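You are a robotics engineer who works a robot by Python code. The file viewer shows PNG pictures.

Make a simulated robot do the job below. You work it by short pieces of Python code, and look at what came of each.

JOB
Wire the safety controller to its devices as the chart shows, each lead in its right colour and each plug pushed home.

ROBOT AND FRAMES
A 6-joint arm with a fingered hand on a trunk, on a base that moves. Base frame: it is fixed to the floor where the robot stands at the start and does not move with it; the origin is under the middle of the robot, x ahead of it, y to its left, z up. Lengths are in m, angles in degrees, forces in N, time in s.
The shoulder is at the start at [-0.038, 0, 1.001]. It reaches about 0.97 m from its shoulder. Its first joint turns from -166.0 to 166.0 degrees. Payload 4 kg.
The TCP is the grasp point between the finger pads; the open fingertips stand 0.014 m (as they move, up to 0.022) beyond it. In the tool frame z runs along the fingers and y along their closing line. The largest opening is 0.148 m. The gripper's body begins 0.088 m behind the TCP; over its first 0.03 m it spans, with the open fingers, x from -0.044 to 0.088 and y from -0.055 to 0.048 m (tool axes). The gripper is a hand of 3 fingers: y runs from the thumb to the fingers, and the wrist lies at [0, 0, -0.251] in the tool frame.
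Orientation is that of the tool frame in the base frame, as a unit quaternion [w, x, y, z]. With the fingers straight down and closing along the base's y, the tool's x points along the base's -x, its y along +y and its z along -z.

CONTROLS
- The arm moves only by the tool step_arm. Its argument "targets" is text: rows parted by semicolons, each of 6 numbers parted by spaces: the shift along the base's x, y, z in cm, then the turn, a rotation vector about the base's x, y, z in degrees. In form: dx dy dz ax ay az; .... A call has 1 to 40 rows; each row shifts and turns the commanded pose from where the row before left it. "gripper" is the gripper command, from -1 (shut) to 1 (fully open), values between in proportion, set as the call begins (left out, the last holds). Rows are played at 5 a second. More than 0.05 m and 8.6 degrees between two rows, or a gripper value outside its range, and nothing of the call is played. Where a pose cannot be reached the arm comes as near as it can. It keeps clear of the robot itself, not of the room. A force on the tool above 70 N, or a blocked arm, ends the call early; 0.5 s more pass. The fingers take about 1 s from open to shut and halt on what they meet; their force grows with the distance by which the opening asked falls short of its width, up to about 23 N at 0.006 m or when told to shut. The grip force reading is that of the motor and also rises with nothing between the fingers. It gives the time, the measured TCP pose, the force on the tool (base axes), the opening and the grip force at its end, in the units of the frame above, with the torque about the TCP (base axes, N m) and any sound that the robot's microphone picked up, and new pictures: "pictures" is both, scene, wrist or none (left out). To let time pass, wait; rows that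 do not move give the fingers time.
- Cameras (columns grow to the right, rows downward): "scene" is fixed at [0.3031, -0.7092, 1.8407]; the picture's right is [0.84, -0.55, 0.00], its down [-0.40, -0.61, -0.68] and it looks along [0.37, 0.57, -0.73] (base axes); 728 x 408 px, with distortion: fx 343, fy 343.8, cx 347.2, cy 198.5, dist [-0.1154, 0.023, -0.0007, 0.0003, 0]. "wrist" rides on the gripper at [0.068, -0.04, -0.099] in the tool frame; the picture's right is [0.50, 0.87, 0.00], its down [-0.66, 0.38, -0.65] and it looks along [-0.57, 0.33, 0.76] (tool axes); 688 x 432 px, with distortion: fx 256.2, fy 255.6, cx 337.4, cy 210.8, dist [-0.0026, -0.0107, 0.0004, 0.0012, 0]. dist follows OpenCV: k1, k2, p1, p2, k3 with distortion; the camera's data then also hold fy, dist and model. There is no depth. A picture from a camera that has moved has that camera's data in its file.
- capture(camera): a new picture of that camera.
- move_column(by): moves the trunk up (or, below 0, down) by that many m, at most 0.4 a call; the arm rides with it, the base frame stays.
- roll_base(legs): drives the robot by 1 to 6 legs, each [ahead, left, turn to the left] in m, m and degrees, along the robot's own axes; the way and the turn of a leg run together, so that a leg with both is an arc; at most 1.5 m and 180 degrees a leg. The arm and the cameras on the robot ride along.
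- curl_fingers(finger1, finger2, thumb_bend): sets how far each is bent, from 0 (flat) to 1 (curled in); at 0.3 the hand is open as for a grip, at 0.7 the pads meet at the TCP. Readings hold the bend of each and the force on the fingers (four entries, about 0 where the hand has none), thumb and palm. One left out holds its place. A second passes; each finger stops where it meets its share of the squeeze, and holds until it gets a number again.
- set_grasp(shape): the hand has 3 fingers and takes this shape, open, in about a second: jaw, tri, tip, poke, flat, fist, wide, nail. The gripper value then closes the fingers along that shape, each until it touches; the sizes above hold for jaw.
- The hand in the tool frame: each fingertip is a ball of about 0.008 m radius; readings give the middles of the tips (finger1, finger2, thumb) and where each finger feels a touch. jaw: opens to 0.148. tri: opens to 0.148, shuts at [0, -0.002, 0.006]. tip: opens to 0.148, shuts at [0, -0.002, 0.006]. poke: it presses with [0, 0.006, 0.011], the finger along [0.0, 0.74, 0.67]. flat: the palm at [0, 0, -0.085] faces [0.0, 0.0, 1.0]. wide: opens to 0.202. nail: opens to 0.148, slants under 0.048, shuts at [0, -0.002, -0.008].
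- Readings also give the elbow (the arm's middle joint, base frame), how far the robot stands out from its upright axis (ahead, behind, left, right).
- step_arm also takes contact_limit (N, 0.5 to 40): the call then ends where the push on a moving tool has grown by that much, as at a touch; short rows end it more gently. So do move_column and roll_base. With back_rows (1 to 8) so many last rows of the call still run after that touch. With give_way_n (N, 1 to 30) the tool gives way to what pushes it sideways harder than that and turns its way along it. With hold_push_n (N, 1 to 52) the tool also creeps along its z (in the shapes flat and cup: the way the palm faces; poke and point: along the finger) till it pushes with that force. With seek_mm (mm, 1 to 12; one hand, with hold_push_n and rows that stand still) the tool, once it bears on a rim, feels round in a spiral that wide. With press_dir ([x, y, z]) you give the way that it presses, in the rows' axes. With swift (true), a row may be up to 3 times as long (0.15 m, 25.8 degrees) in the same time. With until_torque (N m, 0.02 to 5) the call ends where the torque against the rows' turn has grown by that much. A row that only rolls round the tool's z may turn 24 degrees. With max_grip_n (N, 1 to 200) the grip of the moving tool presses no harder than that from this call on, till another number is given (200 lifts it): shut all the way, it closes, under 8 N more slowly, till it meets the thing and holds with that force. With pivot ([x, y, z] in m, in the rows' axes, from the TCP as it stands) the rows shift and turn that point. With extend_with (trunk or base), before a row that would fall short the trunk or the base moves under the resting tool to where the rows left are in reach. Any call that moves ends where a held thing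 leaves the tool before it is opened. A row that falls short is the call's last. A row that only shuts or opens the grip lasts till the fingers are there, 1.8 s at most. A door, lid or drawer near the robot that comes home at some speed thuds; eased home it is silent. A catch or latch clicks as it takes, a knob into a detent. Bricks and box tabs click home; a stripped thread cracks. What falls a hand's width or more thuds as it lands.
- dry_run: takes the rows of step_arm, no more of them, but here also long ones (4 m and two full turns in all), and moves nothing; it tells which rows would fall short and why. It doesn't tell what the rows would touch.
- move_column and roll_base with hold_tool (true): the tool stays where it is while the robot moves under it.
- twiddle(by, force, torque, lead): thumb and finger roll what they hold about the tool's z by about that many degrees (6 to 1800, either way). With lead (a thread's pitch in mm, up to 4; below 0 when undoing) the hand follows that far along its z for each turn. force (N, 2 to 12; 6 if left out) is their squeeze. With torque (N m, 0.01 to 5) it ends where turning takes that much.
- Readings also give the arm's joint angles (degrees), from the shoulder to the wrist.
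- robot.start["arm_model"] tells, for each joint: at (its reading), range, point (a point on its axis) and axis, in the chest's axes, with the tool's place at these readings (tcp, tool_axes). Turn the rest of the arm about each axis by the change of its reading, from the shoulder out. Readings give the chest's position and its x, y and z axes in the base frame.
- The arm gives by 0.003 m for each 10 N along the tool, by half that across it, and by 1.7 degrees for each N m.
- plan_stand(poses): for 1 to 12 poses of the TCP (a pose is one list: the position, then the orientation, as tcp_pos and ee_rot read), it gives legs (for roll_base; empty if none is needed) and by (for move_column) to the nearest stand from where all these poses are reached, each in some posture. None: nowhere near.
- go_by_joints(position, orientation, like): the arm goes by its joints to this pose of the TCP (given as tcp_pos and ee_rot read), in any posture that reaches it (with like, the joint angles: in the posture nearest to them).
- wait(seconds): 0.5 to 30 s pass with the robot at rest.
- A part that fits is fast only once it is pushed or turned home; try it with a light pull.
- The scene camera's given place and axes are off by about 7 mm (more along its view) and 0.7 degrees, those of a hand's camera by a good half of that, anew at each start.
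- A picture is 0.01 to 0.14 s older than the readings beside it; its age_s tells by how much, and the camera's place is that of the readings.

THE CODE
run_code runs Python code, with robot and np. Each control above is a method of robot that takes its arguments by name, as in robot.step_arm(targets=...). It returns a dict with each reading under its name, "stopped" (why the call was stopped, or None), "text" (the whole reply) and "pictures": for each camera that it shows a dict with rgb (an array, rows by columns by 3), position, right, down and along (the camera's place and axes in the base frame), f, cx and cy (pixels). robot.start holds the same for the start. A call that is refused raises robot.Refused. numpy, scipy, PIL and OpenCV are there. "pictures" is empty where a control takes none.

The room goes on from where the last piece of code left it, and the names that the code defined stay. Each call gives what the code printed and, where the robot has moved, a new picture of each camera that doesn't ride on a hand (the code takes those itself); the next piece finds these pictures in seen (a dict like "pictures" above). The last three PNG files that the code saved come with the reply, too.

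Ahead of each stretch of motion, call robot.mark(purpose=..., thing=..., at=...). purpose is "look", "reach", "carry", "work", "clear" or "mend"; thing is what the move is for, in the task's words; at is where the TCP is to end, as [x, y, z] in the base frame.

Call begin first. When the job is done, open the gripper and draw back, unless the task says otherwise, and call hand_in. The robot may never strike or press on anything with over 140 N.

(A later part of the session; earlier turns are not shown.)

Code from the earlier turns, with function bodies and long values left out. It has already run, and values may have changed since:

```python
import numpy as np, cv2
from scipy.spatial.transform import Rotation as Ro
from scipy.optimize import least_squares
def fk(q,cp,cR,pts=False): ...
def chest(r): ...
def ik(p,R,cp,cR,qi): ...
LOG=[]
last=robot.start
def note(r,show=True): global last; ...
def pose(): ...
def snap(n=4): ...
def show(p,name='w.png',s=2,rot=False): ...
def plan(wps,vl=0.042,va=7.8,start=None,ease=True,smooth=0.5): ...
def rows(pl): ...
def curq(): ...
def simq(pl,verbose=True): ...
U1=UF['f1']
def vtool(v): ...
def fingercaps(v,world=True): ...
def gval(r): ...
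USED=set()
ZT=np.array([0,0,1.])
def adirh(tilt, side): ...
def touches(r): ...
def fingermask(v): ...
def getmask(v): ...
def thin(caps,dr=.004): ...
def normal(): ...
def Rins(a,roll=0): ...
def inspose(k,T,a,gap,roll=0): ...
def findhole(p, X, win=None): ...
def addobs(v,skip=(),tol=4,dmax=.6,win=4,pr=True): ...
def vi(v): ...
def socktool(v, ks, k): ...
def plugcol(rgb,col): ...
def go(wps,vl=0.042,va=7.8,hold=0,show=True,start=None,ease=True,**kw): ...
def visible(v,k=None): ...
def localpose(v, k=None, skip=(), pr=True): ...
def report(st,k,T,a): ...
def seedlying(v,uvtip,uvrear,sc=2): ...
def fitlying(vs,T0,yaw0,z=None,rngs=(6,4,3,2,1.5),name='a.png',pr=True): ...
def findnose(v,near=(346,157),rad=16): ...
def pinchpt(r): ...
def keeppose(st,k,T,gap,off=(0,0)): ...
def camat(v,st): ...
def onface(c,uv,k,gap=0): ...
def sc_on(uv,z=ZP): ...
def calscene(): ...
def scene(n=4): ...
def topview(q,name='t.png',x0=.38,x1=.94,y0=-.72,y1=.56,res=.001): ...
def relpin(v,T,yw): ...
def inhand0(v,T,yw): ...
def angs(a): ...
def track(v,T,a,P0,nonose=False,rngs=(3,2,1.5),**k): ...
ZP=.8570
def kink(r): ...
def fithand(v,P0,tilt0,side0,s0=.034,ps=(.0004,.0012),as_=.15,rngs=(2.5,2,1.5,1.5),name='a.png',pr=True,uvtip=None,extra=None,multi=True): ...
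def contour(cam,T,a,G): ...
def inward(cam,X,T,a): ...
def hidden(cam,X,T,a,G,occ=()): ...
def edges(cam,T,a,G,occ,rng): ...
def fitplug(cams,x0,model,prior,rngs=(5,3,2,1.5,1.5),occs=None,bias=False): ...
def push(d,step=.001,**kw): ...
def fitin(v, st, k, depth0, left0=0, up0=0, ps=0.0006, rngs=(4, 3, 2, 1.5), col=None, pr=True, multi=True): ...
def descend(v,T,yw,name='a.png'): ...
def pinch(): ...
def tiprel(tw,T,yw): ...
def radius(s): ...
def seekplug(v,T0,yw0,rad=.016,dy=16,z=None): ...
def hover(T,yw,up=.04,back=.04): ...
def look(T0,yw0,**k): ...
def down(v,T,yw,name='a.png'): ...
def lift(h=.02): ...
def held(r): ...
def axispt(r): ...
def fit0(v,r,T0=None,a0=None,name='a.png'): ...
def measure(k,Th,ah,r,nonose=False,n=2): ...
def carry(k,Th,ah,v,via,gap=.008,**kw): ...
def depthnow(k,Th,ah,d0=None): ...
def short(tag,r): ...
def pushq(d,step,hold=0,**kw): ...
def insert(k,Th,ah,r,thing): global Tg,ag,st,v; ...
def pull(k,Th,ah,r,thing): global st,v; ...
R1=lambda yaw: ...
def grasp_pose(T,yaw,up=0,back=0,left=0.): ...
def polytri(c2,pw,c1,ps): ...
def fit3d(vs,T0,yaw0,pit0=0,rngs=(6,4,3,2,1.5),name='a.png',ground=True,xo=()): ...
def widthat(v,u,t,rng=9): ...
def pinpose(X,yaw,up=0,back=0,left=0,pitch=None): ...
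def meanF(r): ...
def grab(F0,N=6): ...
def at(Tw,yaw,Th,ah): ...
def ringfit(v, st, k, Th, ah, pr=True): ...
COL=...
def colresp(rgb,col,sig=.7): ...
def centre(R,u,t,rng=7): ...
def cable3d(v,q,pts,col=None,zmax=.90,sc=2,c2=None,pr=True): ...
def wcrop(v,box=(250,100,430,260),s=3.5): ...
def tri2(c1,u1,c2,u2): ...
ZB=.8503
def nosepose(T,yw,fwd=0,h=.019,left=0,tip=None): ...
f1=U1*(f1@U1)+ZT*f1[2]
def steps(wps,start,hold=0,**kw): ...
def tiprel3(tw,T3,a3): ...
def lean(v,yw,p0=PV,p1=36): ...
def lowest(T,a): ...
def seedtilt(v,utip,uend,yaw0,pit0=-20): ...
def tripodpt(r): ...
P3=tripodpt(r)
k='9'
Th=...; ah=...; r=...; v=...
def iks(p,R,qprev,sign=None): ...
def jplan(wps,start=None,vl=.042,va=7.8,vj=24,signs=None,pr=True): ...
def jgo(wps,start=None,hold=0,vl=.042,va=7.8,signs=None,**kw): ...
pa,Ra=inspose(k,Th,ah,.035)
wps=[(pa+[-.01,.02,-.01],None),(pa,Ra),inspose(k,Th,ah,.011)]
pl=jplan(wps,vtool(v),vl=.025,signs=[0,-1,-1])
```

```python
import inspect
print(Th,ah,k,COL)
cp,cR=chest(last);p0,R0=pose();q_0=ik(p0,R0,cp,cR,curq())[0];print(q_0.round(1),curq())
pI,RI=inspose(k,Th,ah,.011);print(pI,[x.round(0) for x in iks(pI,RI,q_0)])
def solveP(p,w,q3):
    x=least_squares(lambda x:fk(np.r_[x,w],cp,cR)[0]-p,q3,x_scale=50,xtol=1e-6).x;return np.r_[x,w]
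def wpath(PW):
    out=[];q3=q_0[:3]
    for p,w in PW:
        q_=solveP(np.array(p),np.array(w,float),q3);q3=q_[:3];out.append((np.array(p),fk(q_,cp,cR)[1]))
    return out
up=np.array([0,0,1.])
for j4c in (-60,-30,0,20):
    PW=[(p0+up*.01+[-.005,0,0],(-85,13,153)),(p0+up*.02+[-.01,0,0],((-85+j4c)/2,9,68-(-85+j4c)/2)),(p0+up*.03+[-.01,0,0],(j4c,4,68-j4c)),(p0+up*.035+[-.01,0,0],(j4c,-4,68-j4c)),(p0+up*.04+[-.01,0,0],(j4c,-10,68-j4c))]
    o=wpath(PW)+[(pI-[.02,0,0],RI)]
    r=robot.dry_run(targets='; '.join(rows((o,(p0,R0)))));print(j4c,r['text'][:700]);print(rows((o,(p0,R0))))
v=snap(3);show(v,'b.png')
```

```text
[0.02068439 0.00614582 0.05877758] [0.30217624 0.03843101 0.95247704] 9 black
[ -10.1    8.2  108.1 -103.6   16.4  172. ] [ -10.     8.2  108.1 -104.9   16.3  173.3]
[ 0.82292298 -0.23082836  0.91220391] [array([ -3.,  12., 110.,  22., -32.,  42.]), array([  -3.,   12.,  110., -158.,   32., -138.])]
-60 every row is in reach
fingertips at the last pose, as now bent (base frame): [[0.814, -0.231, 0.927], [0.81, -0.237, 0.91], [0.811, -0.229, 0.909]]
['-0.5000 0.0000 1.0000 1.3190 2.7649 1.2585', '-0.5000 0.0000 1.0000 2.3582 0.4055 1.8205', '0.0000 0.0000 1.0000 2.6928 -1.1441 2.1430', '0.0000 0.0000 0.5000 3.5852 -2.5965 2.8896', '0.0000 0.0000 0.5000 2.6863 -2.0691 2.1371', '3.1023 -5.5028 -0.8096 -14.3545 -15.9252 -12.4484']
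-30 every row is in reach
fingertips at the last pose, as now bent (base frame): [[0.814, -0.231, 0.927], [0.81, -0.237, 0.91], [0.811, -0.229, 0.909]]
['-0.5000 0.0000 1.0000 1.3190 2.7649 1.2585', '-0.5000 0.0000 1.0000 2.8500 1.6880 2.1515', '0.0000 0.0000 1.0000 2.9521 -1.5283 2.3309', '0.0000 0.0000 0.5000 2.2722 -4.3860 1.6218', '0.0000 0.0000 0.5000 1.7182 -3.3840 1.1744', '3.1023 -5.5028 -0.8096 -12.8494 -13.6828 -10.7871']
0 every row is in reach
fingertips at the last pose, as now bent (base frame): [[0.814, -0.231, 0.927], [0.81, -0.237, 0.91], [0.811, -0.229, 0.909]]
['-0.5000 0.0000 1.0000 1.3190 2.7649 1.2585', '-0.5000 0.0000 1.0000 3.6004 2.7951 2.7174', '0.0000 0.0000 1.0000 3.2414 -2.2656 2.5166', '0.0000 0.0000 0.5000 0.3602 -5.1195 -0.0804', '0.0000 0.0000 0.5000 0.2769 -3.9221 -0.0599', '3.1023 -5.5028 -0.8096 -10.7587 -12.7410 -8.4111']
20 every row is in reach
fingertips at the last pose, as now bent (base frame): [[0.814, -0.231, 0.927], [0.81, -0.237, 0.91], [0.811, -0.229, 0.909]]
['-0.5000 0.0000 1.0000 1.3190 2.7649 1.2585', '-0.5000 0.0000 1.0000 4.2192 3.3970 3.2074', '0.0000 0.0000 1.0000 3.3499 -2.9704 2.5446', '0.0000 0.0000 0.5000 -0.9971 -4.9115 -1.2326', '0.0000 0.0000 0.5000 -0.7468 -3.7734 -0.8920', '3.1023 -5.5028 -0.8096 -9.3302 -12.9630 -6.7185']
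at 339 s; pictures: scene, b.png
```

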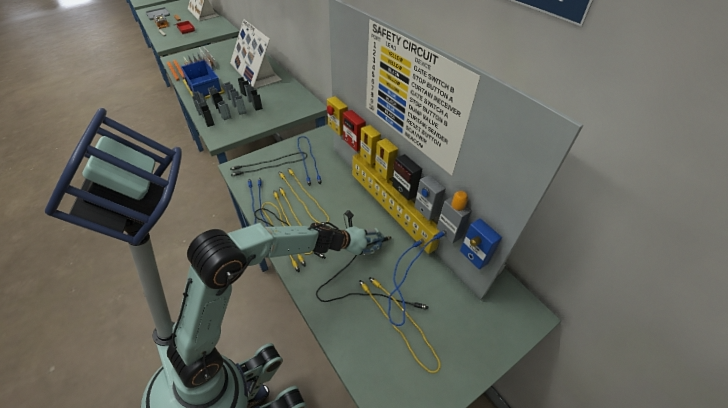

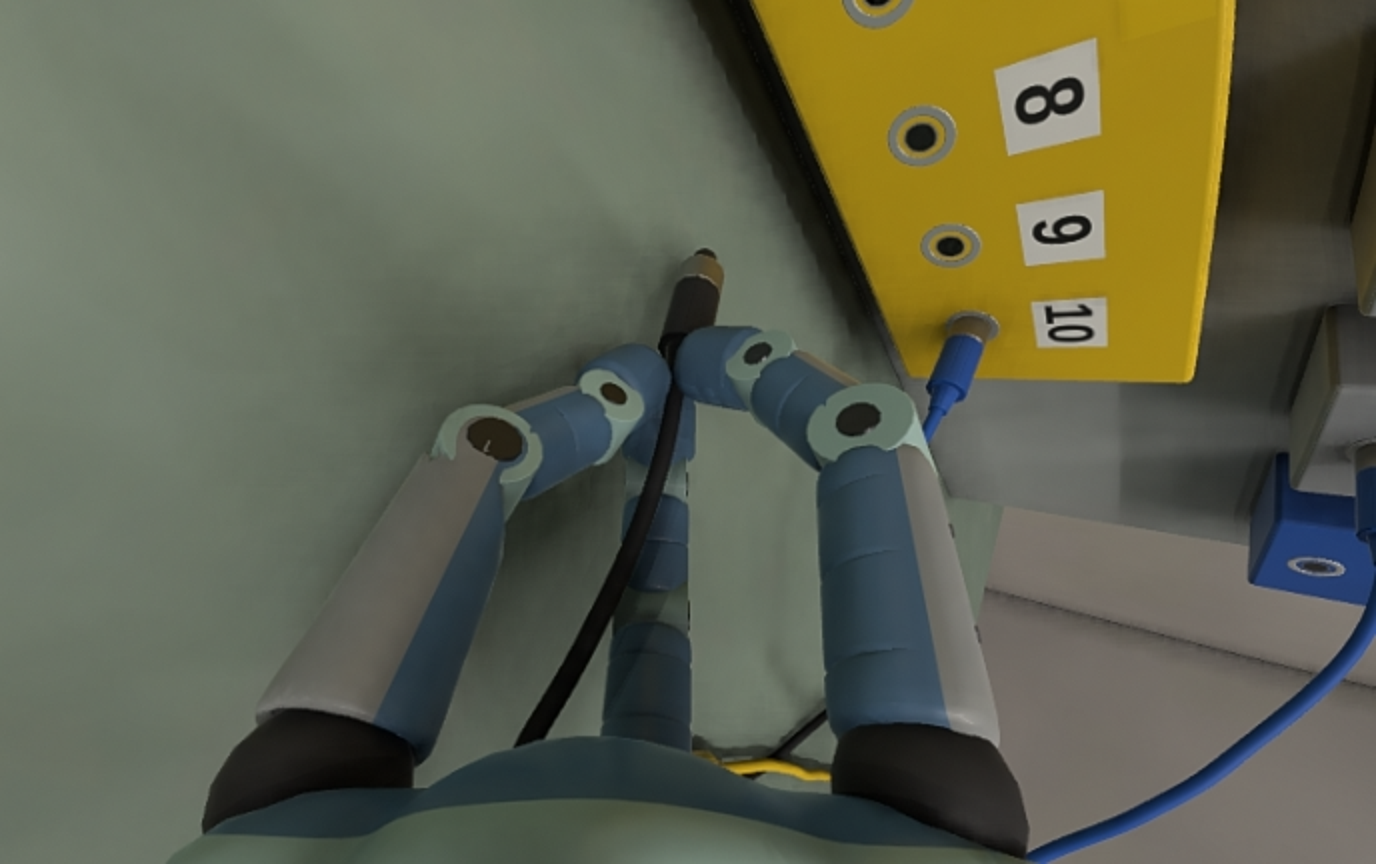

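```python
def jplan(wps,start=None,vl=.042,va=7.8,vj=24,signs=None,pr=True,flat=7.):
    p0,R0=start or pose();cp,cR=chest(last);Q=[ik(p0,R0,cp,cR,curq())[0]]
    for i,(p,R) in enumerate(wps):
        if R is None: Q.append(None);continue
        prev=[q_ for q_ in Q if q_ is not None][-1];sg=None if signs is None else signs[i]
        q_,e=ik(p,R,cp,cR,prev)
        if e>1e-3 or (sg and np.sign(q_[4])!=sg) or np.abs(q_-prev)[3:].max()>100 or abs(q_[5])>160 or abs(q_[3])>150:
            c_=iks(p,R,prev,sg)
            if not c_: raise Exception('out of reach: %s'%np.round(p,3))
            q_=c_[0]
        Q.append(q_)
    P=np.array([p0]+[w[0] for w in wps]);L=np.r_[0,np.cumsum(np.linalg.norm(np.diff(P,axis=0),axis=1)+1e-4)];kn=[i for i,q_ in enumerate(Q) if q_ is not None]
    W=np.array([[np.interp(l,L[kn],[Q[i][j] for i in kn]) for j in range(6)] for l in L])
    N=20;u=np.linspace(0,len(wps),N*len(wps)+1);I=np.arange(len(P));Pd=np.stack([np.interp(u,I,P[:,j]) for j in range(3)],1);Wd=np.stack([np.interp(u,I,W[:,j]) for j in range(6)],1)
    for a,b in zip(kn[:-1],kn[1:]):
        if Q[a][4]*Q[b][4]<0:      # hold joint 4 still while joint 5 passes through zero
            s=slice(a*N,b*N+1);j5=Wd[s,4];sm=Wd[s,3]+Wd[s,5];w=np.clip((np.abs((j5[1:]+j5[:-1])/2)-flat)/5,0,1)*np.abs(np.diff(j5))+1e-9
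            Wd[s,3]=Q[a][3]+(Q[b][3]-Q[a][3])*np.r_[0,np.cumsum(w)]/w.sum();Wd[s,5]=sm-Wd[s,3]
    def solve(p,w):
        x=least_squares(lambda x:fk(np.r_[x,w[3:]],cp,cR)[0]-p,w[:3],x_scale=50,xtol=1e-6).x;return np.r_[x,w[3:]]
    Rd=Ro.from_matrix([fk(solve(p,w),cp,cR)[1] for p,w in zip(Pd,Wd)])
    dt=np.max([np.linalg.norm(np.diff(Pd,axis=0),axis=1)/vl,np.degrees((Rd[1:]*Rd[:-1].inv()).magnitude())/va,np.abs(np.diff(Wd,axis=0)).max(1)/vj],0)+1e-4
    S=np.r_[0,np.cumsum(dt)];Tt=S[-1];n=int(np.ceil(Tt+1))
    while True:
        sp_=np.ones(n);sp_[0]=sp_[-1]=.5;out=[];QQ=[]
        for x in np.cumsum(sp_)/sp_.sum()*Tt:
            x=min(x,Tt);h=min(1.,x,Tt-x);xs=x+np.linspace(-h,h,7);xw=x+np.linspace(-h,h,7)*.4
            p=np.array([np.interp(xs,S,Pd[:,j]).mean() for j in range(3)]);w=np.array([np.interp(xw,S,Wd[:,j]).mean() for j in range(6)])
            q_=solve(p,w);QQ.append(q_);out.append((p,fk(q_,cp,cR)[1]))
        out[-1]=(np.array(wps[-1][0]),wps[-1][1]);Rr=Ro.from_matrix([R0]+[o[1] for o in out])
        if np.degrees((Rr[1:]*Rr[:-1].inv()).magnitude()).max()<8.5 and np.linalg.norm(np.diff([p0]+[o[0] for o in out],axis=0),axis=1).max()<.049: break
        n+=1
    jplan.Q=np.array(QQ)
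    if pr: print('rows',n,'q end',QQ[-1].round(0),'J4',jplan.Q[:,3].round(0).astype(int).tolist(),'J5',jplan.Q[:,4].round(0).astype(int).tolist(),'J6 range',jplan.Q[:,5].min().round(),jplan.Q[:,5].max().round(),'pitch',[int(np.degrees(np.arcsin(-o[1][2,2]))) for o in out])
    return out,(p0,R0)
def jdry(pl):
    t=robot.dry_run(targets='; '.join(rows(pl)))['text'];ok=t.startswith('every row');print('dry:',t.split('\nfingertips')[0][:400]);return ok
def jrun(pl,hold=0,**kw):
    L=rows(pl)+['0 0 0 0 0 0']*hold;r=note(robot.step_arm(targets='; '.join(L),**kw),False)
    p,R=pose();jgo.err=np.linalg.norm(p-pl[0][-1][0]);jgo.ang=np.degrees(Ro.from_matrix(R@pl[0][-1][1].T).magnitude())
    print('moved | t',r['time'],r['stopped'],'err mm %.1f deg %.1f'%(jgo.err*1e3,jgo.ang),'q',r['joint angles'],'F',r['ft_force'],'ff',r['finger forces'],[l for l in r['text'].split('\n') if 'short' in l or l.startswith('heard')]);return r
pa,Ra=inspose(k,Th,ah,.03)
wps=[(pa+[-.015,.03,-.004],None),(pa,Ra),inspose(k,Th,ah,.011)]
pl=jplan(wps,start=vtool(v),signs=[0,-1,-1],vl=.025,va=6);jdry(pl)
for p,R in pl[0]: print(p.round(3),(p+R@Th).round(3))
```

```text
rows 10 q end [ -3.  12. 110.  22. -32.  42.] J4 [-92, -76, -75, -64, -41, -20, -3, 11, 21, 22] J5 [14, 6, -4, -12, -18, -23, -27, -31, -33, -32] J6 range 42.0 160.0 pitch [37, 37, 35, 31, 26, 22, 19, 17, 16, 16]
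dry: every row is in reach
[ 0.783 -0.179  0.884] [ 0.842 -0.181  0.865]
[ 0.785 -0.187  0.892] [ 0.844 -0.185  0.873]
[ 0.787 -0.195  0.901] [ 0.847 -0.188  0.885]
[ 0.791 -0.203  0.907] [ 0.851 -0.193  0.895]
[ 0.794 -0.211  0.91 ] [ 0.855 -0.2    0.902]
[ 0.797 -0.217  0.91 ] [ 0.859 -0.209  0.908]
[ 0.8   -0.223  0.911] [ 0.863 -0.219  0.912]
[ 0.803 -0.227  0.912] [ 0.866 -0.227  0.915]
[ 0.812 -0.23   0.912] [ 0.874 -0.234  0.916]
[ 0.823 -0.231  0.912] [ 0.885 -0.234  0.916]
at 339 s; pictures: scene
```

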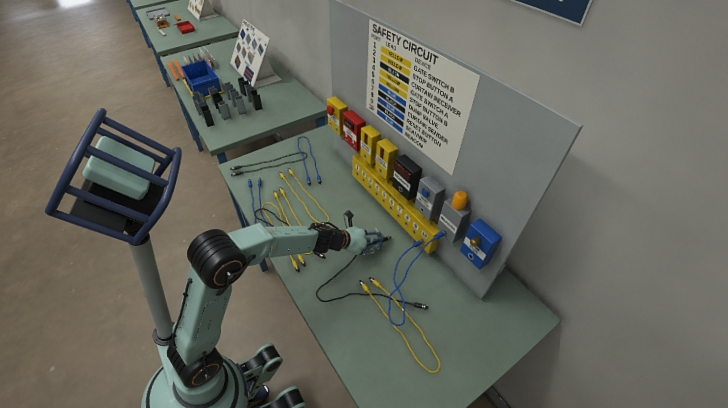

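```python
wps=[(pa+[-.015,.03,-.004],None),(pa,Ra),inspose(k,Th,ah,.012)]
pl=jplan(wps,start=vtool(v),signs=[0,-1,-1],vl=.025,va=6,pr=False)
if jdry(pl):
    robot.mark(purpose='carry',thing='black lead plug to port 9',at=list(map(float,wps[-1][0])))
    r=jrun(pl,hold=1)
    v=snap(3);show(v,'b.png')
    Th,ah,im=track(v,Th,ah,tripodpt(r),ps=(.001,.001),as_=.3);st=localpose(v,k);report(st,k,Th,ah);st2=ringfit(v,st,k,Th,ah);report(st2,k,Th,ah);im.save('a.png')
```

```text
dry: every row is in reach
moved | t 341.6 None err mm 0.6 deg 0.2 q [-3.5, 12.0, 0.0, 110.2, 22.5, -31.6, 40.9] F [-0.1, 0.5, -0.3] ff [1.6, 0.0, 0.1, 0.0, 0.0, 0.0] []
tip tool [0.0197 0.0068 0.0595] uv [352.3 130.2] tilt 16.1 side 5.4 s 0.0534 pinch-axis l 0.1 h 0.7 sc 53.4 62 bias [-0.06]
holes ['8', '9', 'reset'] shift [-0.3 -0.2  0.9] [ 0.08 -0.07 -0.  ] maxres 1.3
nose rel. hole: in -11.6 left -0.2 up -0.5 mm; axis left -1.5 up -0.2 deg
ring shift mm [0.06 0.1  0.03] pts [48, 40] score 241
nose rel. hole: in -11.6 left -0.2 up -0.6 mm; axis left -1.5 up -0.2 deg
at 342 s; pictures: scene, b.png, a.png
```

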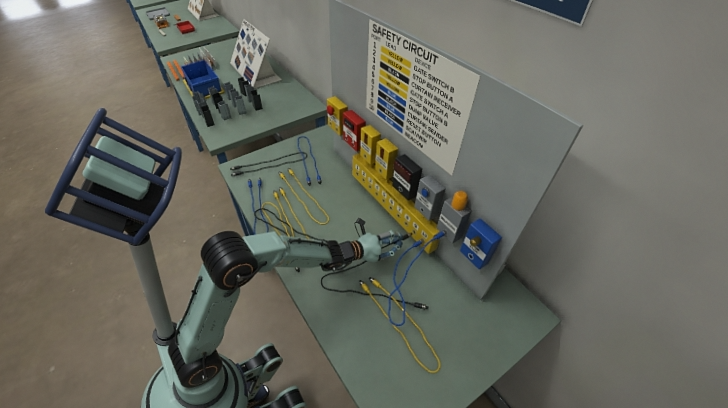

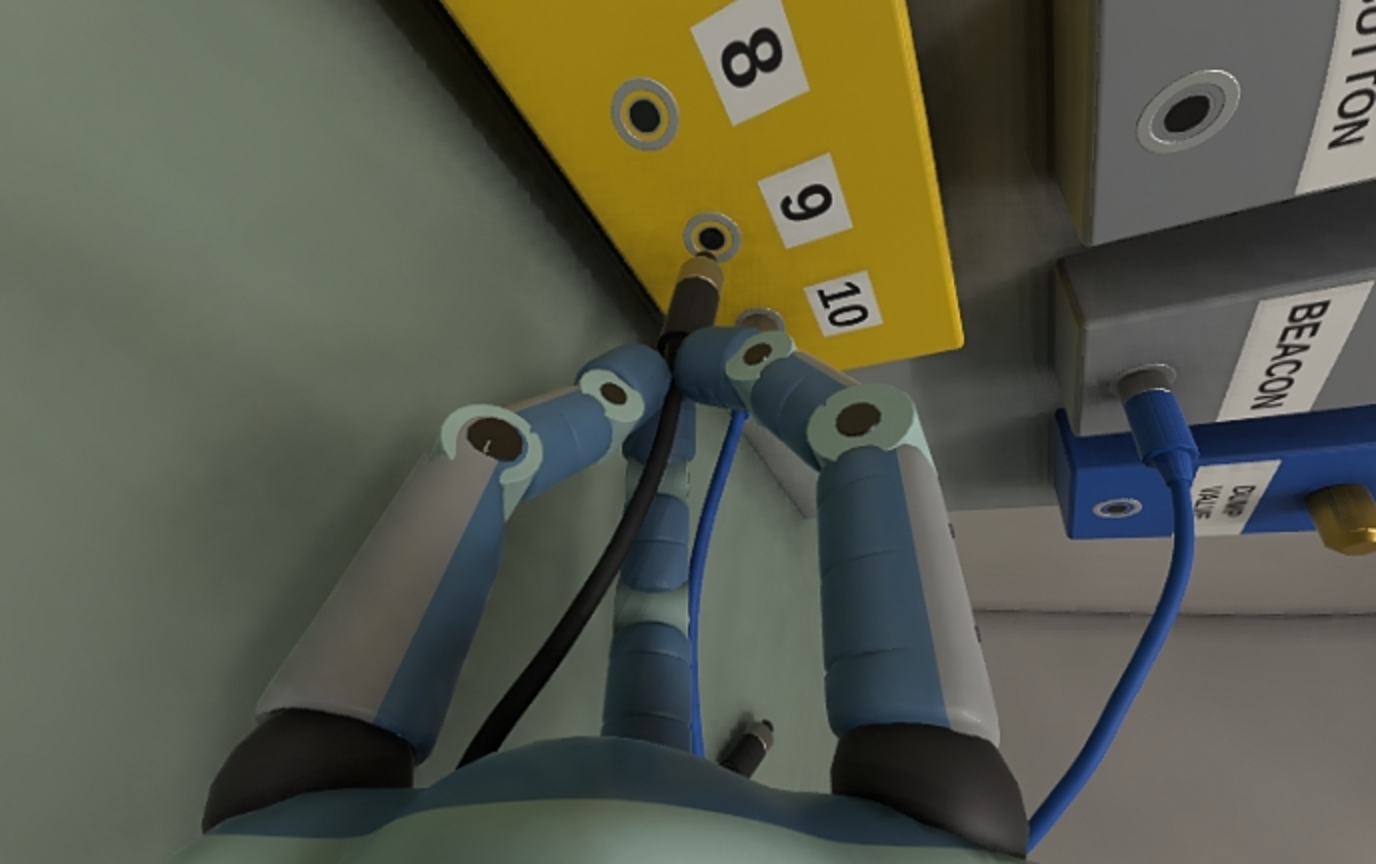

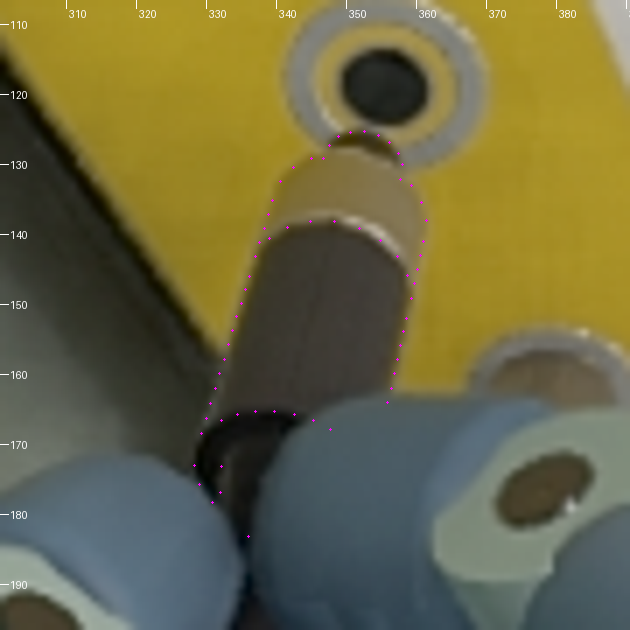

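```python
st=st2
robot.mark(purpose='work',thing='black lead plug into port 9',at=list(map(float,keeppose(st,k,Th,-.008)[0])))
r=go([keeppose(st,k,Th,.005),keeppose(st,k,Th,-.008)],vl=.003,start=st,ease=False,contact_limit=4,show=False);short('push 1',r);print(r['text'][:900])
v=snap(3);s_=localpose(v,k,skip=(k,));report(s_,k,Th,ah);T_,a_,x_,im=fitin(v,s_,k,.003);im.save('a.png')
```

```text
push 1 | t 343.5 stop True F [-0.4, -0.1, 0.4] ff [1.7, 0.0, 0.0, 0.0, 0.0, 0.0] []
time: 343.5
tcp_pos: [0.8357, -0.2291, 0.9136]
ee_rot: [0.209, 0.782, 0.164, 0.563]
ft_force: [-0.4, -0.1, 0.4]
torque: [-0.01, -0.01, 0.03]
opening: 0.0002
grip_force: 5.2
shape: jaw
bend: [0.66, 0.7, 0.7]
finger forces: [1.7, 0.0, 0.0, 0.0, 0.0, 0.0]
fingertips: [[0.0132, 0.0082, 0.0065], [-0.0042, 0.0041, 0.0075], [0.0, -0.0033, 0.0082]]
touch: [[0.008, 0.0063, 0.0103], -, -]
joint angles: [-3.4, 13.5, 0.0, 107.4, 23.1, -30.4, 40.1]
elbow: [0.3274, -0.2105, 1.2016]
joints allow a turn about the tool's z of: [130.0, -210.0]
trunk travel left (down, up): [-0.04, 0.277]
robot x, y, heading: [0.138, -0.2227, -0.1]
stands out: [0.718, 0.313, 0.357, 0.26]
chest position: [0.0917, -0.2208, 0.8915]
chest axes: [[0.971, 0.0, -0.2391], [0.0, 1.0, 0.0], [0.2391, 0.0, 0.971]]
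stopped in row 7: the force on the tool changed by as much as was asked; the commanded pose now lies on the row's line, as
holes ['5', '8', 'reset'] shift [-2.2 -0.3  0.5] [0.3  0.02 0.05] maxres 5.2
nose rel. hole: in 0.7 left 1.2 up 0.8 mm; axis left -1.4 up -0.3 deg
in socket: depth 1.7 left -0.1 up -0.1 mm, axis left -1.7 up -0.5, sc 44.7 n 52
   f1 s 53.6 left 1.8 up 10.6  to face 51.7
   f2 s 57.8 left -3.5 up -6.0  to face 56.2
   th s 56.4 left 4.9 up -6.5  to face 54.5
at 343 s; pictures: scene, a.png
```

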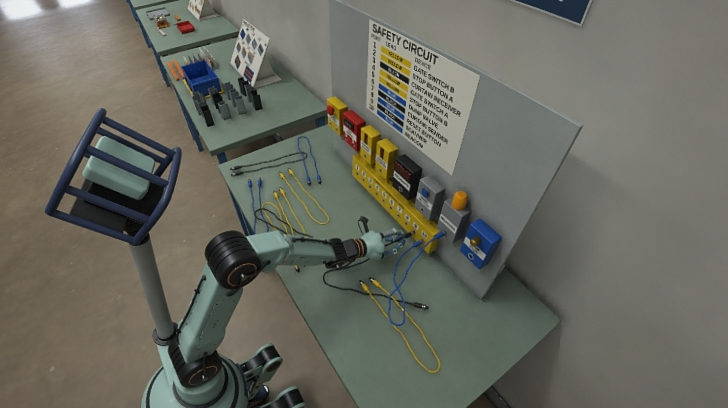

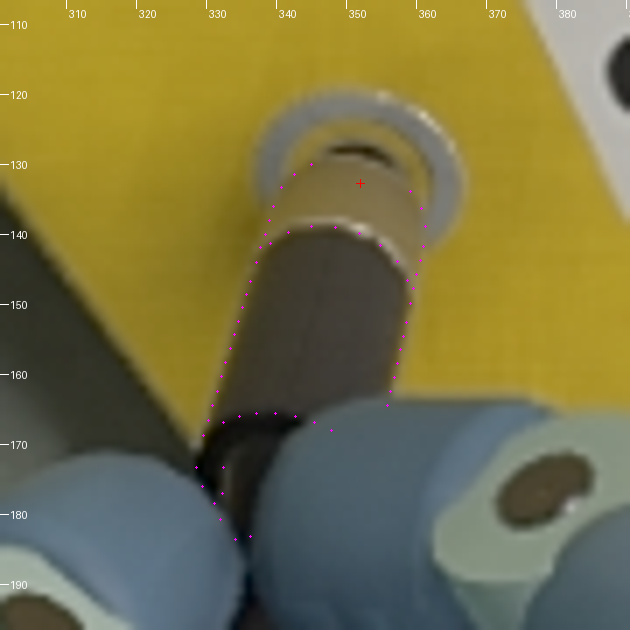

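```python
r=pushq(.013,.0033,contact_limit=16);short('push 2',r);print(r['tcp_pos'],r['fingertips'],r['stopped'])
v=snap(3);s_=localpose(v,k,skip=(k,'5'));report(s_,k,Th,ah);T_,a_,x_,im=fitin(v,s_,k,.007);im.save('a.png')
```

```text
push 2 | t 344.8 stop False F [-11.9, 0.3, -0.5] ff [5.1, 0.1, 0.0, 0.1, 0.0, 0.0] ['heard: snap']
[0.8436, -0.2292, 0.9131] [[0.0136, 0.0082, 0.0051], [-0.0042, 0.0041, 0.0075], [0.0003, -0.0017, 0.0065]] None
holes ['8', 'reset'] shift [-0.3  0.1  0.7] [ 0.08 -0.05 -0.02] maxres 1.1
nose rel. hole: in 9.7 left 0.6 up 0.4 mm; axis left -1.5 up -0.3 deg
in socket: depth 8.1 left -0.4 up -0.1 mm, axis left -1.9 up -1.2, sc 41.0 n 49
   f1 s 52.3 left 2.1 up 10.4  to face 43.9
   f2 s 55.0 left -3.6 up -6.9  to face 47.1
   th s 55.0 left 3.7 up -5.9  to face 46.9
at 345 s; pictures: scene, a.png
```

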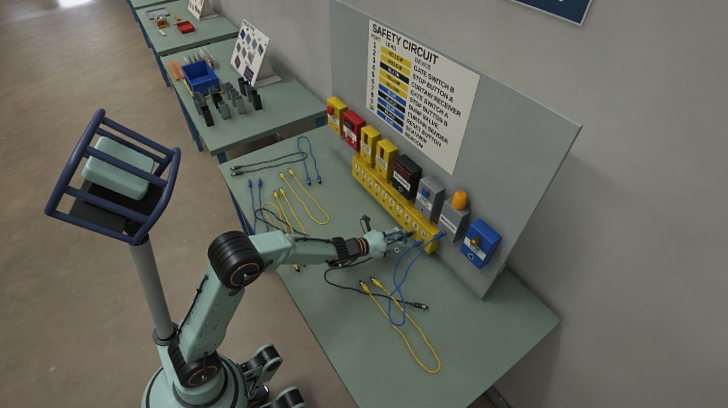

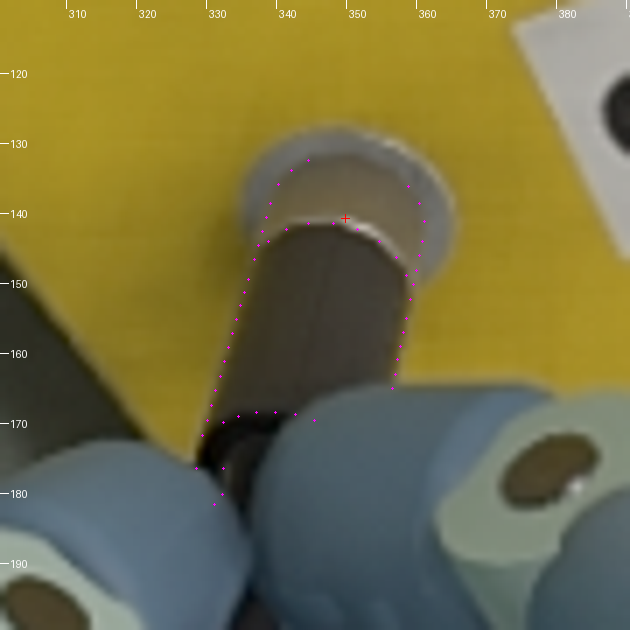

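```python
r=pushq(-.0095,.0032,hold=2);short('pull',r);print(meanF(r),r['tcp_pos'],r['fingertips'])
v=snap(3);s_=localpose(v,k,skip=(k,'5'));report(s_,k,Th,ah);T_,a_,x_,im=fitin(v,s_,k,.008);im.save('a.png');show(v,'b.png')
q=scene(6);topview(q,'t.png')
```

```text
pull | t 348.9 stop False F [4.2, 0.6, -0.6] ff [0.9, 0.1, 0.0, 0.1, 0.0, 0.1] []
[ 4.55 -0.12 -0.02] [0.84, -0.2298, 0.9121] [[0.0136, 0.0079, 0.0059], [-0.0042, 0.0041, 0.0075], [0.0, -0.003, 0.0069]]
holes ['8', 'reset'] shift [-0.3  0.6 -0.3] [ 0.05 -0.03 -0.01] maxres 0.8
nose rel. hole: in 6.5 left 0.1 up 0.0 mm; axis left -1.4 up -0.3 deg
in socket: depth 7.8 left -0.3 up 0.1 mm, axis left -1.7 up 0.2, sc 45.9 n 54
   f1 s 54.2 left 1.8 up 10.6  to face 46.3
   f2 s 58.0 left -4.1 up -6.3  to face 50.3
   th s 57.9 left 4.2 up -6.3  to face 49.9
at 351 s; pictures: scene, a.png, b.png, t.png
```

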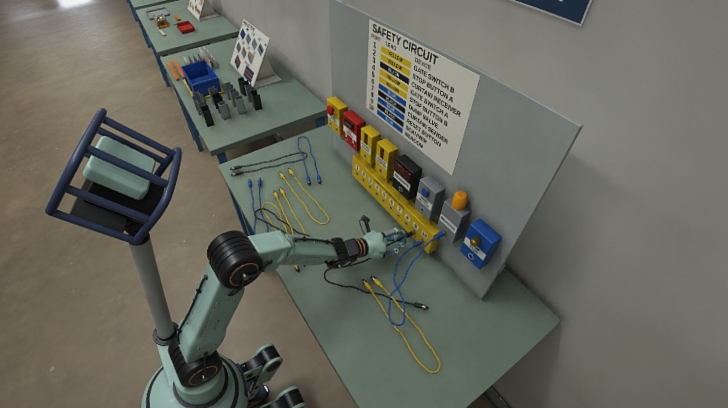

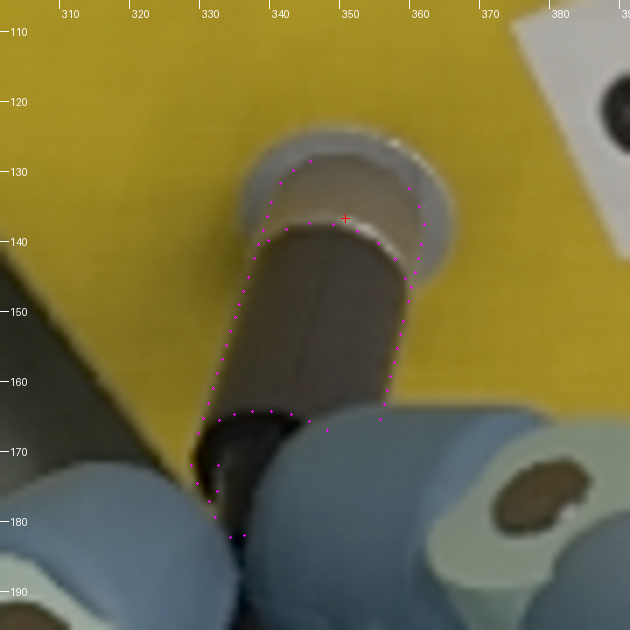

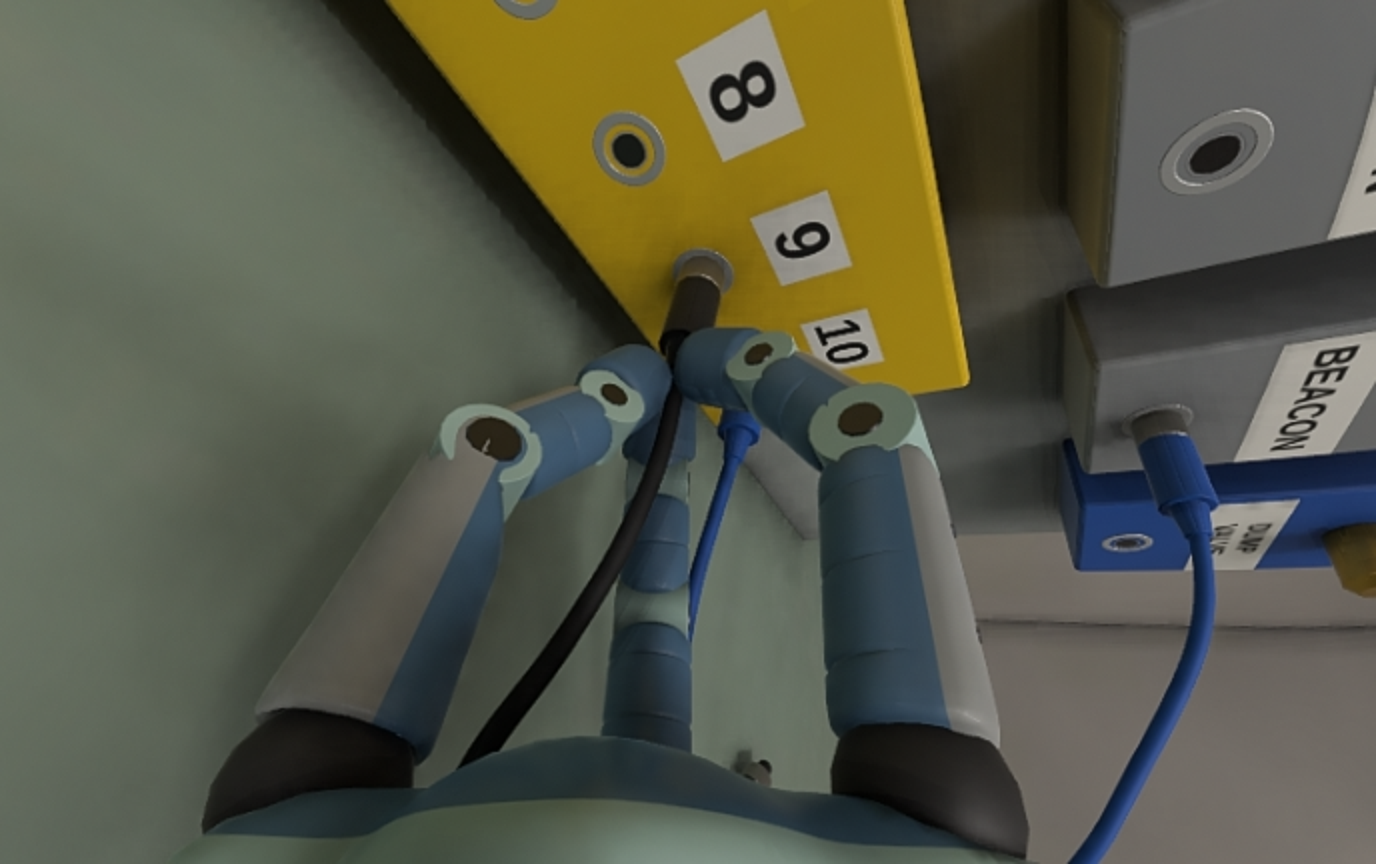

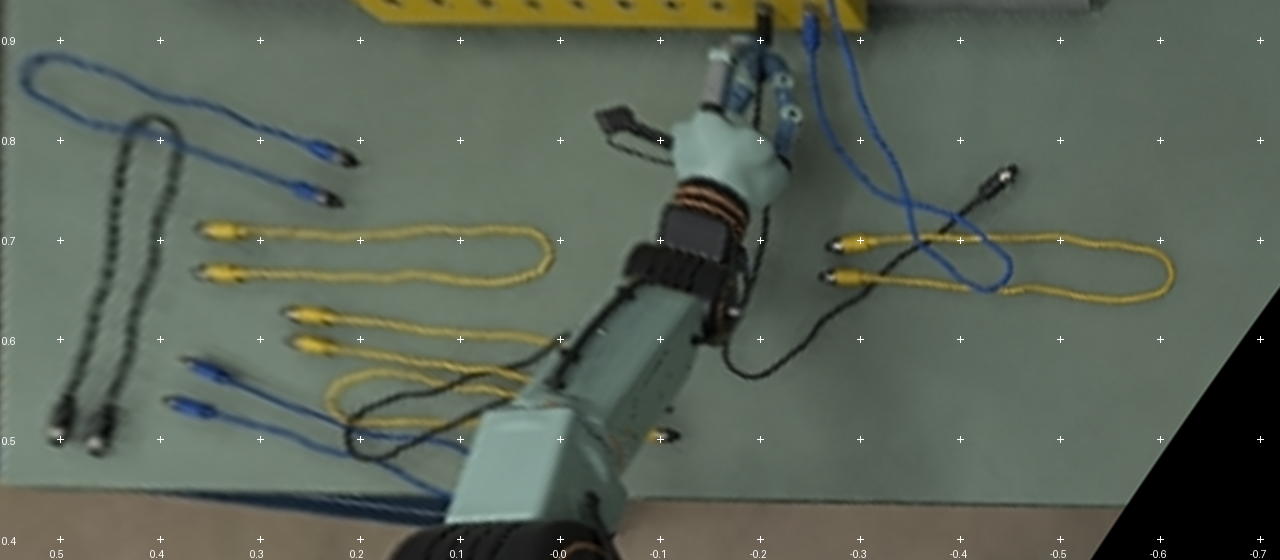

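```python
USED.add('9')
# earlier tip vectors in the pre-shape
for r_ in LOG[-25:]:
    if 'bend' in r_: print(r_['time'],r_['bend'],r_['fingertips'],r_['finger forces'],r_['tcp_pos'])
print(f1)
im=topview(q,None,x0=.5,x1=.94,y0=-.66,y1=-.1,res=.0005);im.save('t.png')
```

```text
311.5 [0.59, 0.68, 0.7] [[0.0235, 0.0144, 0.0062], [-0.0043, 0.0074, 0.0105], [-0.0003, -0.0002, 0.0053]] [0.0, 0.0, 0.0, 0.1, 0.0, 0.1] [0.7514, -0.1685, 0.9997]
312.7 [0.69, 0.69, 0.69] [[0.0088, 0.0056, 0.0057], [-0.0103, 0.0047, 0.0052], [0.0003, -0.0092, 0.0061]] [0.0, 0.0, 0.0, 0.1, 0.0, 0.0] [0.7514, -0.1686, 0.9997]
315.4 [0.69, 0.69, 0.69] [[0.0077, 0.0049, 0.0066], [-0.0088, 0.0048, 0.0059], [0.0003, -0.0092, 0.0061]] [0.0, 0.1, 0.0, 0.1, 0.0, 0.0] [0.7666, -0.1791, 0.9329]
317.6 [0.69, 0.69, 0.69] [[0.0077, 0.0049, 0.0066], [-0.0088, 0.0048, 0.0059], [0.0003, -0.0092, 0.0061]] [0.0, 0.0, 0.0, 0.0, 0.0, 0.0] [0.6882, -0.1518, 0.8844]
318.7 [0.58, 0.58, 0.58] [[0.026, 0.0157, 0.0062], [-0.0259, 0.016, 0.0068], [0.0005, -0.0302, 0.0059]] [0.0, 0.1, 0.0, 0.1, 0.0, 0.0] [0.6882, -0.1467, 0.8807]
320.4 [0.58, 0.58, 0.58] [[0.026, 0.0157, 0.0062], [-0.0253, 0.0146, 0.0061], [0.0005, -0.0302, 0.0059]] [0.0, 0.0, 0.0, 0.0, 0.1, 0.0] [0.7461, -0.1705, 0.9228]
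321.7 [0.49, 0.64, 0.64] [[0.041, 0.0238, 0.0055], [-0.0173, 0.0099, 0.0059], [-0.0003, -0.0184, 0.006]] [0.0, 0.0, 0.0, 0.0, 0.0, 0.1] [0.7461, -0.1707, 0.9233]
323.2 [0.48, 0.64, 0.64] [[0.042, 0.0233, 0.0063], [-0.0173, 0.0099, 0.0059], [-0.0003, -0.0184, 0.006]] [0.1, 0.0, 0.0, 0.1, 0.0, 0.0] [0.7797, -0.1752, 0.8789]
324.6 [0.48, 0.64, 0.64] [[0.0428, 0.0235, 0.0052], [-0.0173, 0.0099, 0.0059], [-0.0003, -0.0184, 0.006]] [1.4, 0.1, 0.1, 0.1, 0.0, 0.0] [0.7863, -0.175, 0.8682]
325.8 [0.48, 0.64, 0.64] [[0.0422, 0.0254, 0.0047], [-0.0173, 0.0099, 0.0059], [-0.0003, -0.0184, 0.006]] [0.1, 0.0, 0.0, 0.0, 0.0, 0.0] [0.7849, -0.1746, 0.8668]
327.1 [0.47, 0.66, 0.7] [[0.0439, 0.0255, 0.0075], [-0.0109, 0.0078, 0.0073], [-0.0006, -0.0087, 0.0066]] [2.2, 2.8, 0.0, 0.0, 4.8, 0.0] [0.7857, -0.1748, 0.8674]
328.4 [0.48, 0.66, 0.65] [[0.041, 0.0234, 0.0061], [-0.0131, 0.0078, 0.0076], [-0.0002, -0.0194, 0.0066]] [0.1, 2.9, 0.0, 0.1, 0.0, 0.0] [0.7836, -0.1752, 0.8661]
329.5 [0.48, 0.63, 0.64] [[0.041, 0.0234, 0.0061], [-0.0166, 0.0102, 0.0074], [-0.0001, -0.0198, 0.0061]] [0.0, 0.0, 0.0, 0.0, 0.0, 0.0] [0.7768, -0.174, 0.8776]
330.8 [0.48, 0.64, 0.64] [[0.041, 0.0234, 0.0061], [-0.0169, 0.0108, 0.0064], [-0.0001, -0.0198, 0.0061]] [4.3, 0.0, 0.1, 0.0, 0.1, 0.0] [0.7782, -0.1733, 0.8696]
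332.1 [0.49, 0.7, 0.7] [[0.0419, 0.0239, 0.0048], [-0.0088, 0.0046, 0.0069], [0.0008, -0.0066, 0.0065]] [2.1, 0.1, 0.0, 0.0, 0.0, 0.1] [0.7788, -0.1738, 0.8678]
334.3 [0.48, 0.71, 0.7] [[0.0428, 0.0236, 0.0057], [-0.0056, 0.0023, 0.0049], [0.0, -0.0069, 0.0051]] [0.1, 0.2, 0.0, 0.1, 0.2, 0.0] [0.7752, -0.1727, 0.8733]
335.8 [0.58, 0.7, 0.7] [[0.0271, 0.0158, 0.0063], [-0.0042, 0.0041, 0.0075], [0.0001, -0.0041, 0.0081]] [0.0, 0.0, 0.1, 0.0, 0.1, 0.0] [0.7754, -0.1728, 0.8735]
336.3 [0.62, 0.7, 0.7] [[0.0221, 0.0121, 0.0053], [-0.0042, 0.0041, 0.0075], [0.0001, -0.0041, 0.0081]] [0.0, 0.0, 0.0, 0.0, 0.0, 0.0] [0.7754, -0.1728, 0.8735]
337.9 [0.66, 0.7, 0.7] [[0.0139, 0.0075, 0.0061], [-0.0042, 0.0041, 0.0075], [0.0, -0.0033, 0.0082]] [1.9, 0.0, 0.0, 0.0, 0.0, 0.0] [0.7799, -0.1742, 0.873]
338.8 [0.66, 0.7, 0.7] [[0.0139, 0.0075, 0.0061], [-0.0042, 0.0041, 0.0075], [0.0, -0.0033, 0.0082]] [1.9, 0.0, 0.0, 0.1, 0.0, 0.1] [0.7808, -0.1741, 0.879]
339.2 [0.66, 0.7, 0.7] [[0.0139, 0.0075, 0.0061], [-0.0042, 0.0041, 0.0075], [0.0, -0.0033, 0.0082]] [1.9, 0.0, 0.0, 0.1, 0.0, 0.1] [0.7819, -0.1758, 0.8803]
341.6 [0.66, 0.7, 0.7] [[0.0132, 0.0082, 0.0065], [-0.0042, 0.0041, 0.0075], [0.0, -0.0033, 0.0082]] [1.6, 0.0, 0.1, 0.0, 0.0, 0.0] [0.8218, -0.2305, 0.9127]
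343.5 [0.66, 0.7, 0.7] [[0.0132, 0.0082, 0.0065], [-0.0042, 0.0041, 0.0075], [0.0, -0.0033, 0.0082]] [1.7, 0.0, 0.0, 0.0, 0.0, 0.0] [0.8357, -0.2291, 0.9136]
344.8 [0.66, 0.7, 0.7] [[0.0136, 0.0082, 0.0051], [-0.0042, 0.0041, 0.0075], [0.0003, -0.0017, 0.0065]] [5.1, 0.1, 0.0, 0.1, 0.0, 0.0] [0.8436, -0.2292, 0.9131]
348.9 [0.66, 0.7, 0.7] [[0.0136, 0.0079, 0.0059], [-0.0042, 0.0041, 0.0075], [0.0, -0.003, 0.0069]] [0.9, 0.1, 0.0, 0.1, 0.0, 0.1] [0.84, -0.2298, 0.9121]
[0.04105567 0.02370351 0.0055    ]
at 351 s; pictures: t.png
```

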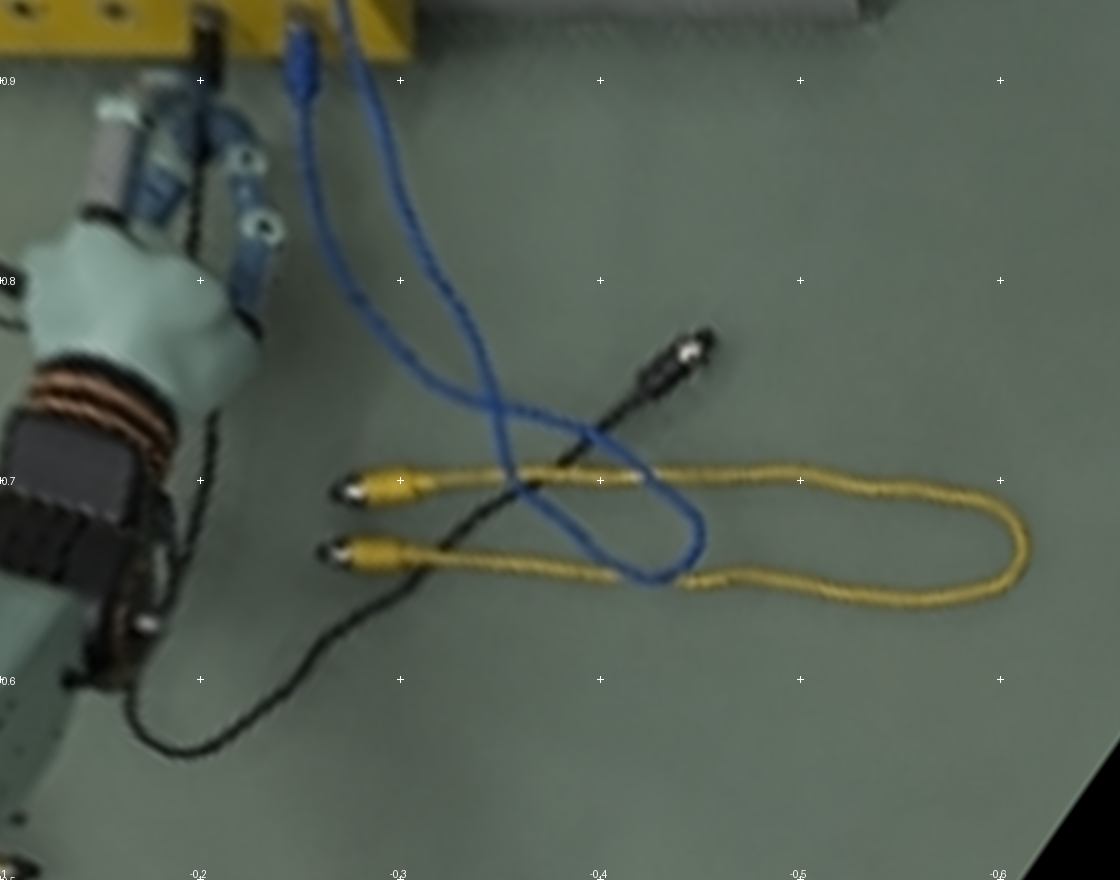

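```python
F1=U1*.048+ZT*.0057
def bodypts(p,R,tips=None):
    tips=np.array([F1,[-.0173,.0099,.006],[0,-.0184,.006]]) if tips is None else tips
    out=[]
    for a,b,r in fingercaps(dict(tips=tips),False): out+=[(a,r),(b,r),((a+b)/2,r)]
    out+=[(np.array([0,0,-z]),.05) for z in(.11,.15,.2,.25)]+[(np.array([.075,-.044,-.11]),.025)]
    return np.array([p+R@o[0] for o in out]),np.array([o[1] for o in out])
def clear(pl,tips=None):
    xs=[];zs=[]
    for p,R in pl[0]:
        X,r=bodypts(p,R,tips);xs.append((X[:,0]+r).max());zs.append((X[:,2]-r).min()-ZB)
    print('max x',np.round(xs,3).tolist(),'\nlowest mm',np.round(np.array(zs)*1e3).astype(int).tolist())
def away(st,goal,via=(),up=.028,sg=1,**kw):
    p,R=st;n=normal()
    wps=[(p+[0,0,up]-n*.008,R),(p+[0,0,up+.02]-n*.06,None)]+[(np.array(x),None) for x in via]+[(goal[0]+[0,0,.04],None),goal]
    return jplan(wps,start=st,signs=[0]*(len(wps)-1)+[sg],**kw)
COL='yellow';T0=np.array([.663,-.258,ZP]);yw0=88
goal=nosepose(T0,yw0,h=.045,tip=F1)
pl=away(vtool(v),goal);jdry(pl);clear(pl)
for p,R in pl[0]: print(p.round(3),(p-R[:,2]*.12).round(3))
```

```text
rows 17 q end [ 12.  14.  77.   5.  76. -41.] J4 [25, 24, 22, 21, 21, 21, 20, 19, 17, 15, 13, 12, 10, 8, 7, 6, 5] J5 [-28, -21, -14, -7, 0, 7, 14, 21, 28, 35, 41, 48, 55, 61, 67, 73, 76] J6 range -41.0 38.0 pitch [16, 19, 23, 27, 31, 35, 40, 44, 49, 54, 59, 65, 70, 76, 81, 86, 88]
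dry: every row is in reach
max x [0.864, 0.853, 0.84, 0.827, 0.814, 0.802, 0.789, 0.775, 0.76, 0.745, 0.73, 0.713, 0.702, 0.703, 0.71, 0.717, 0.72] 
lowest mm [51, 64, 71, 77, 80, 80, 78, 75, 73, 71, 70, 69, 67, 60, 50, 38, 32]
[ 0.835 -0.23   0.931] [ 0.721 -0.213  0.965]
[ 0.82  -0.23   0.945] [ 0.708 -0.217  0.985]
[ 0.805 -0.23   0.952] [ 0.695 -0.221  0.999]
[ 0.79  -0.23   0.957] [ 0.683 -0.225  1.012]
[ 0.775 -0.234  0.959] [ 0.673 -0.231  1.022]
[ 0.762 -0.242  0.958] [ 0.664 -0.241  1.028]
[ 0.748 -0.25   0.955] [ 0.657 -0.251  1.033]
[ 0.735 -0.259  0.953] [ 0.65  -0.261  1.038]
[ 0.721 -0.268  0.95 ] [ 0.644 -0.27   1.042]
[ 0.708 -0.277  0.948] [ 0.638 -0.279  1.046]
[ 0.694 -0.285  0.945] [ 0.634 -0.288  1.049]
[ 0.681 -0.294  0.943] [ 0.631 -0.296  1.052]
[ 0.669 -0.302  0.939] [ 0.629 -0.304  1.053]
[ 0.663 -0.306  0.932] [ 0.634 -0.309  1.048]
[ 0.661 -0.307  0.919] [ 0.644 -0.31   1.038]
[ 0.661 -0.307  0.906] [ 0.655 -0.311  1.026]
[ 0.661 -0.307  0.899] [ 0.661 -0.311  1.019]
at 351 s; pictures: scene
```

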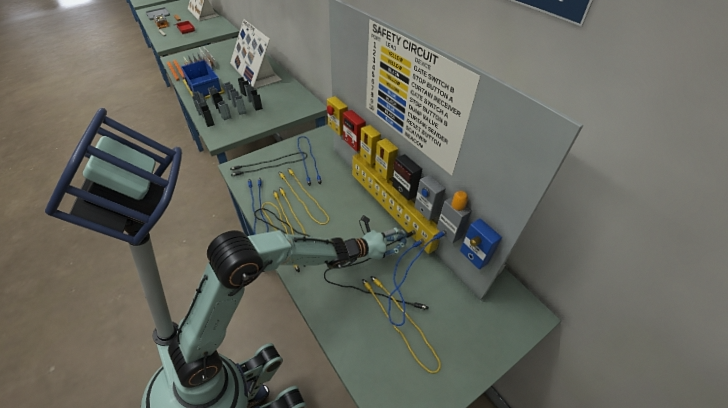

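```python
def release(thing):
    robot.mark(purpose='clear',thing=thing,at=list(map(float,pose()[0]+[0,0,.028])))
    r=note(robot.curl_fingers(finger1=.484,finger2=.643,thumb_bend=.643),False);print('opened',r['bend'],r['ft_force'],r['tcp_pos']);return r
r=release('black lead plug in port 9')
pl=away(pose(),goal,pr=False)
if jdry(pl):
    robot.mark(purpose='reach',thing='yellow lead plug for port 5',at=list(map(float,goal[0])))
    r=jrun(pl);print(r['fingertips'])
    v,T,yw=look(T0,yw0,rad=.012,dy=12)
```

```text
opened [0.55, 0.64, 0.64] [-0.9, -0.1, -0.3] [0.8387, -0.2289, 0.9127]
dry: every row is in reach
moved | t 358.2 None err mm 1.9 deg 0.3 q [11.8, 13.5, 0.0, 77.4, 5.1, 75.6, -40.6] F [0.7, -0.2, -0.5] ff [0.1, 0.0, 0.0, 0.0, 0.0, 0.0] []
[[0.0422, 0.0238, 0.0057], [-0.0169, 0.0098, 0.0049], [0.0005, -0.0188, 0.0055]]
seek score 0.79 [ 0.669 -0.261  0.857] 88.0
plug tip [ 0.6713 -0.2606] yaw 86.0 72 60
at 359 s; pictures: scene, a.png, b.png
```

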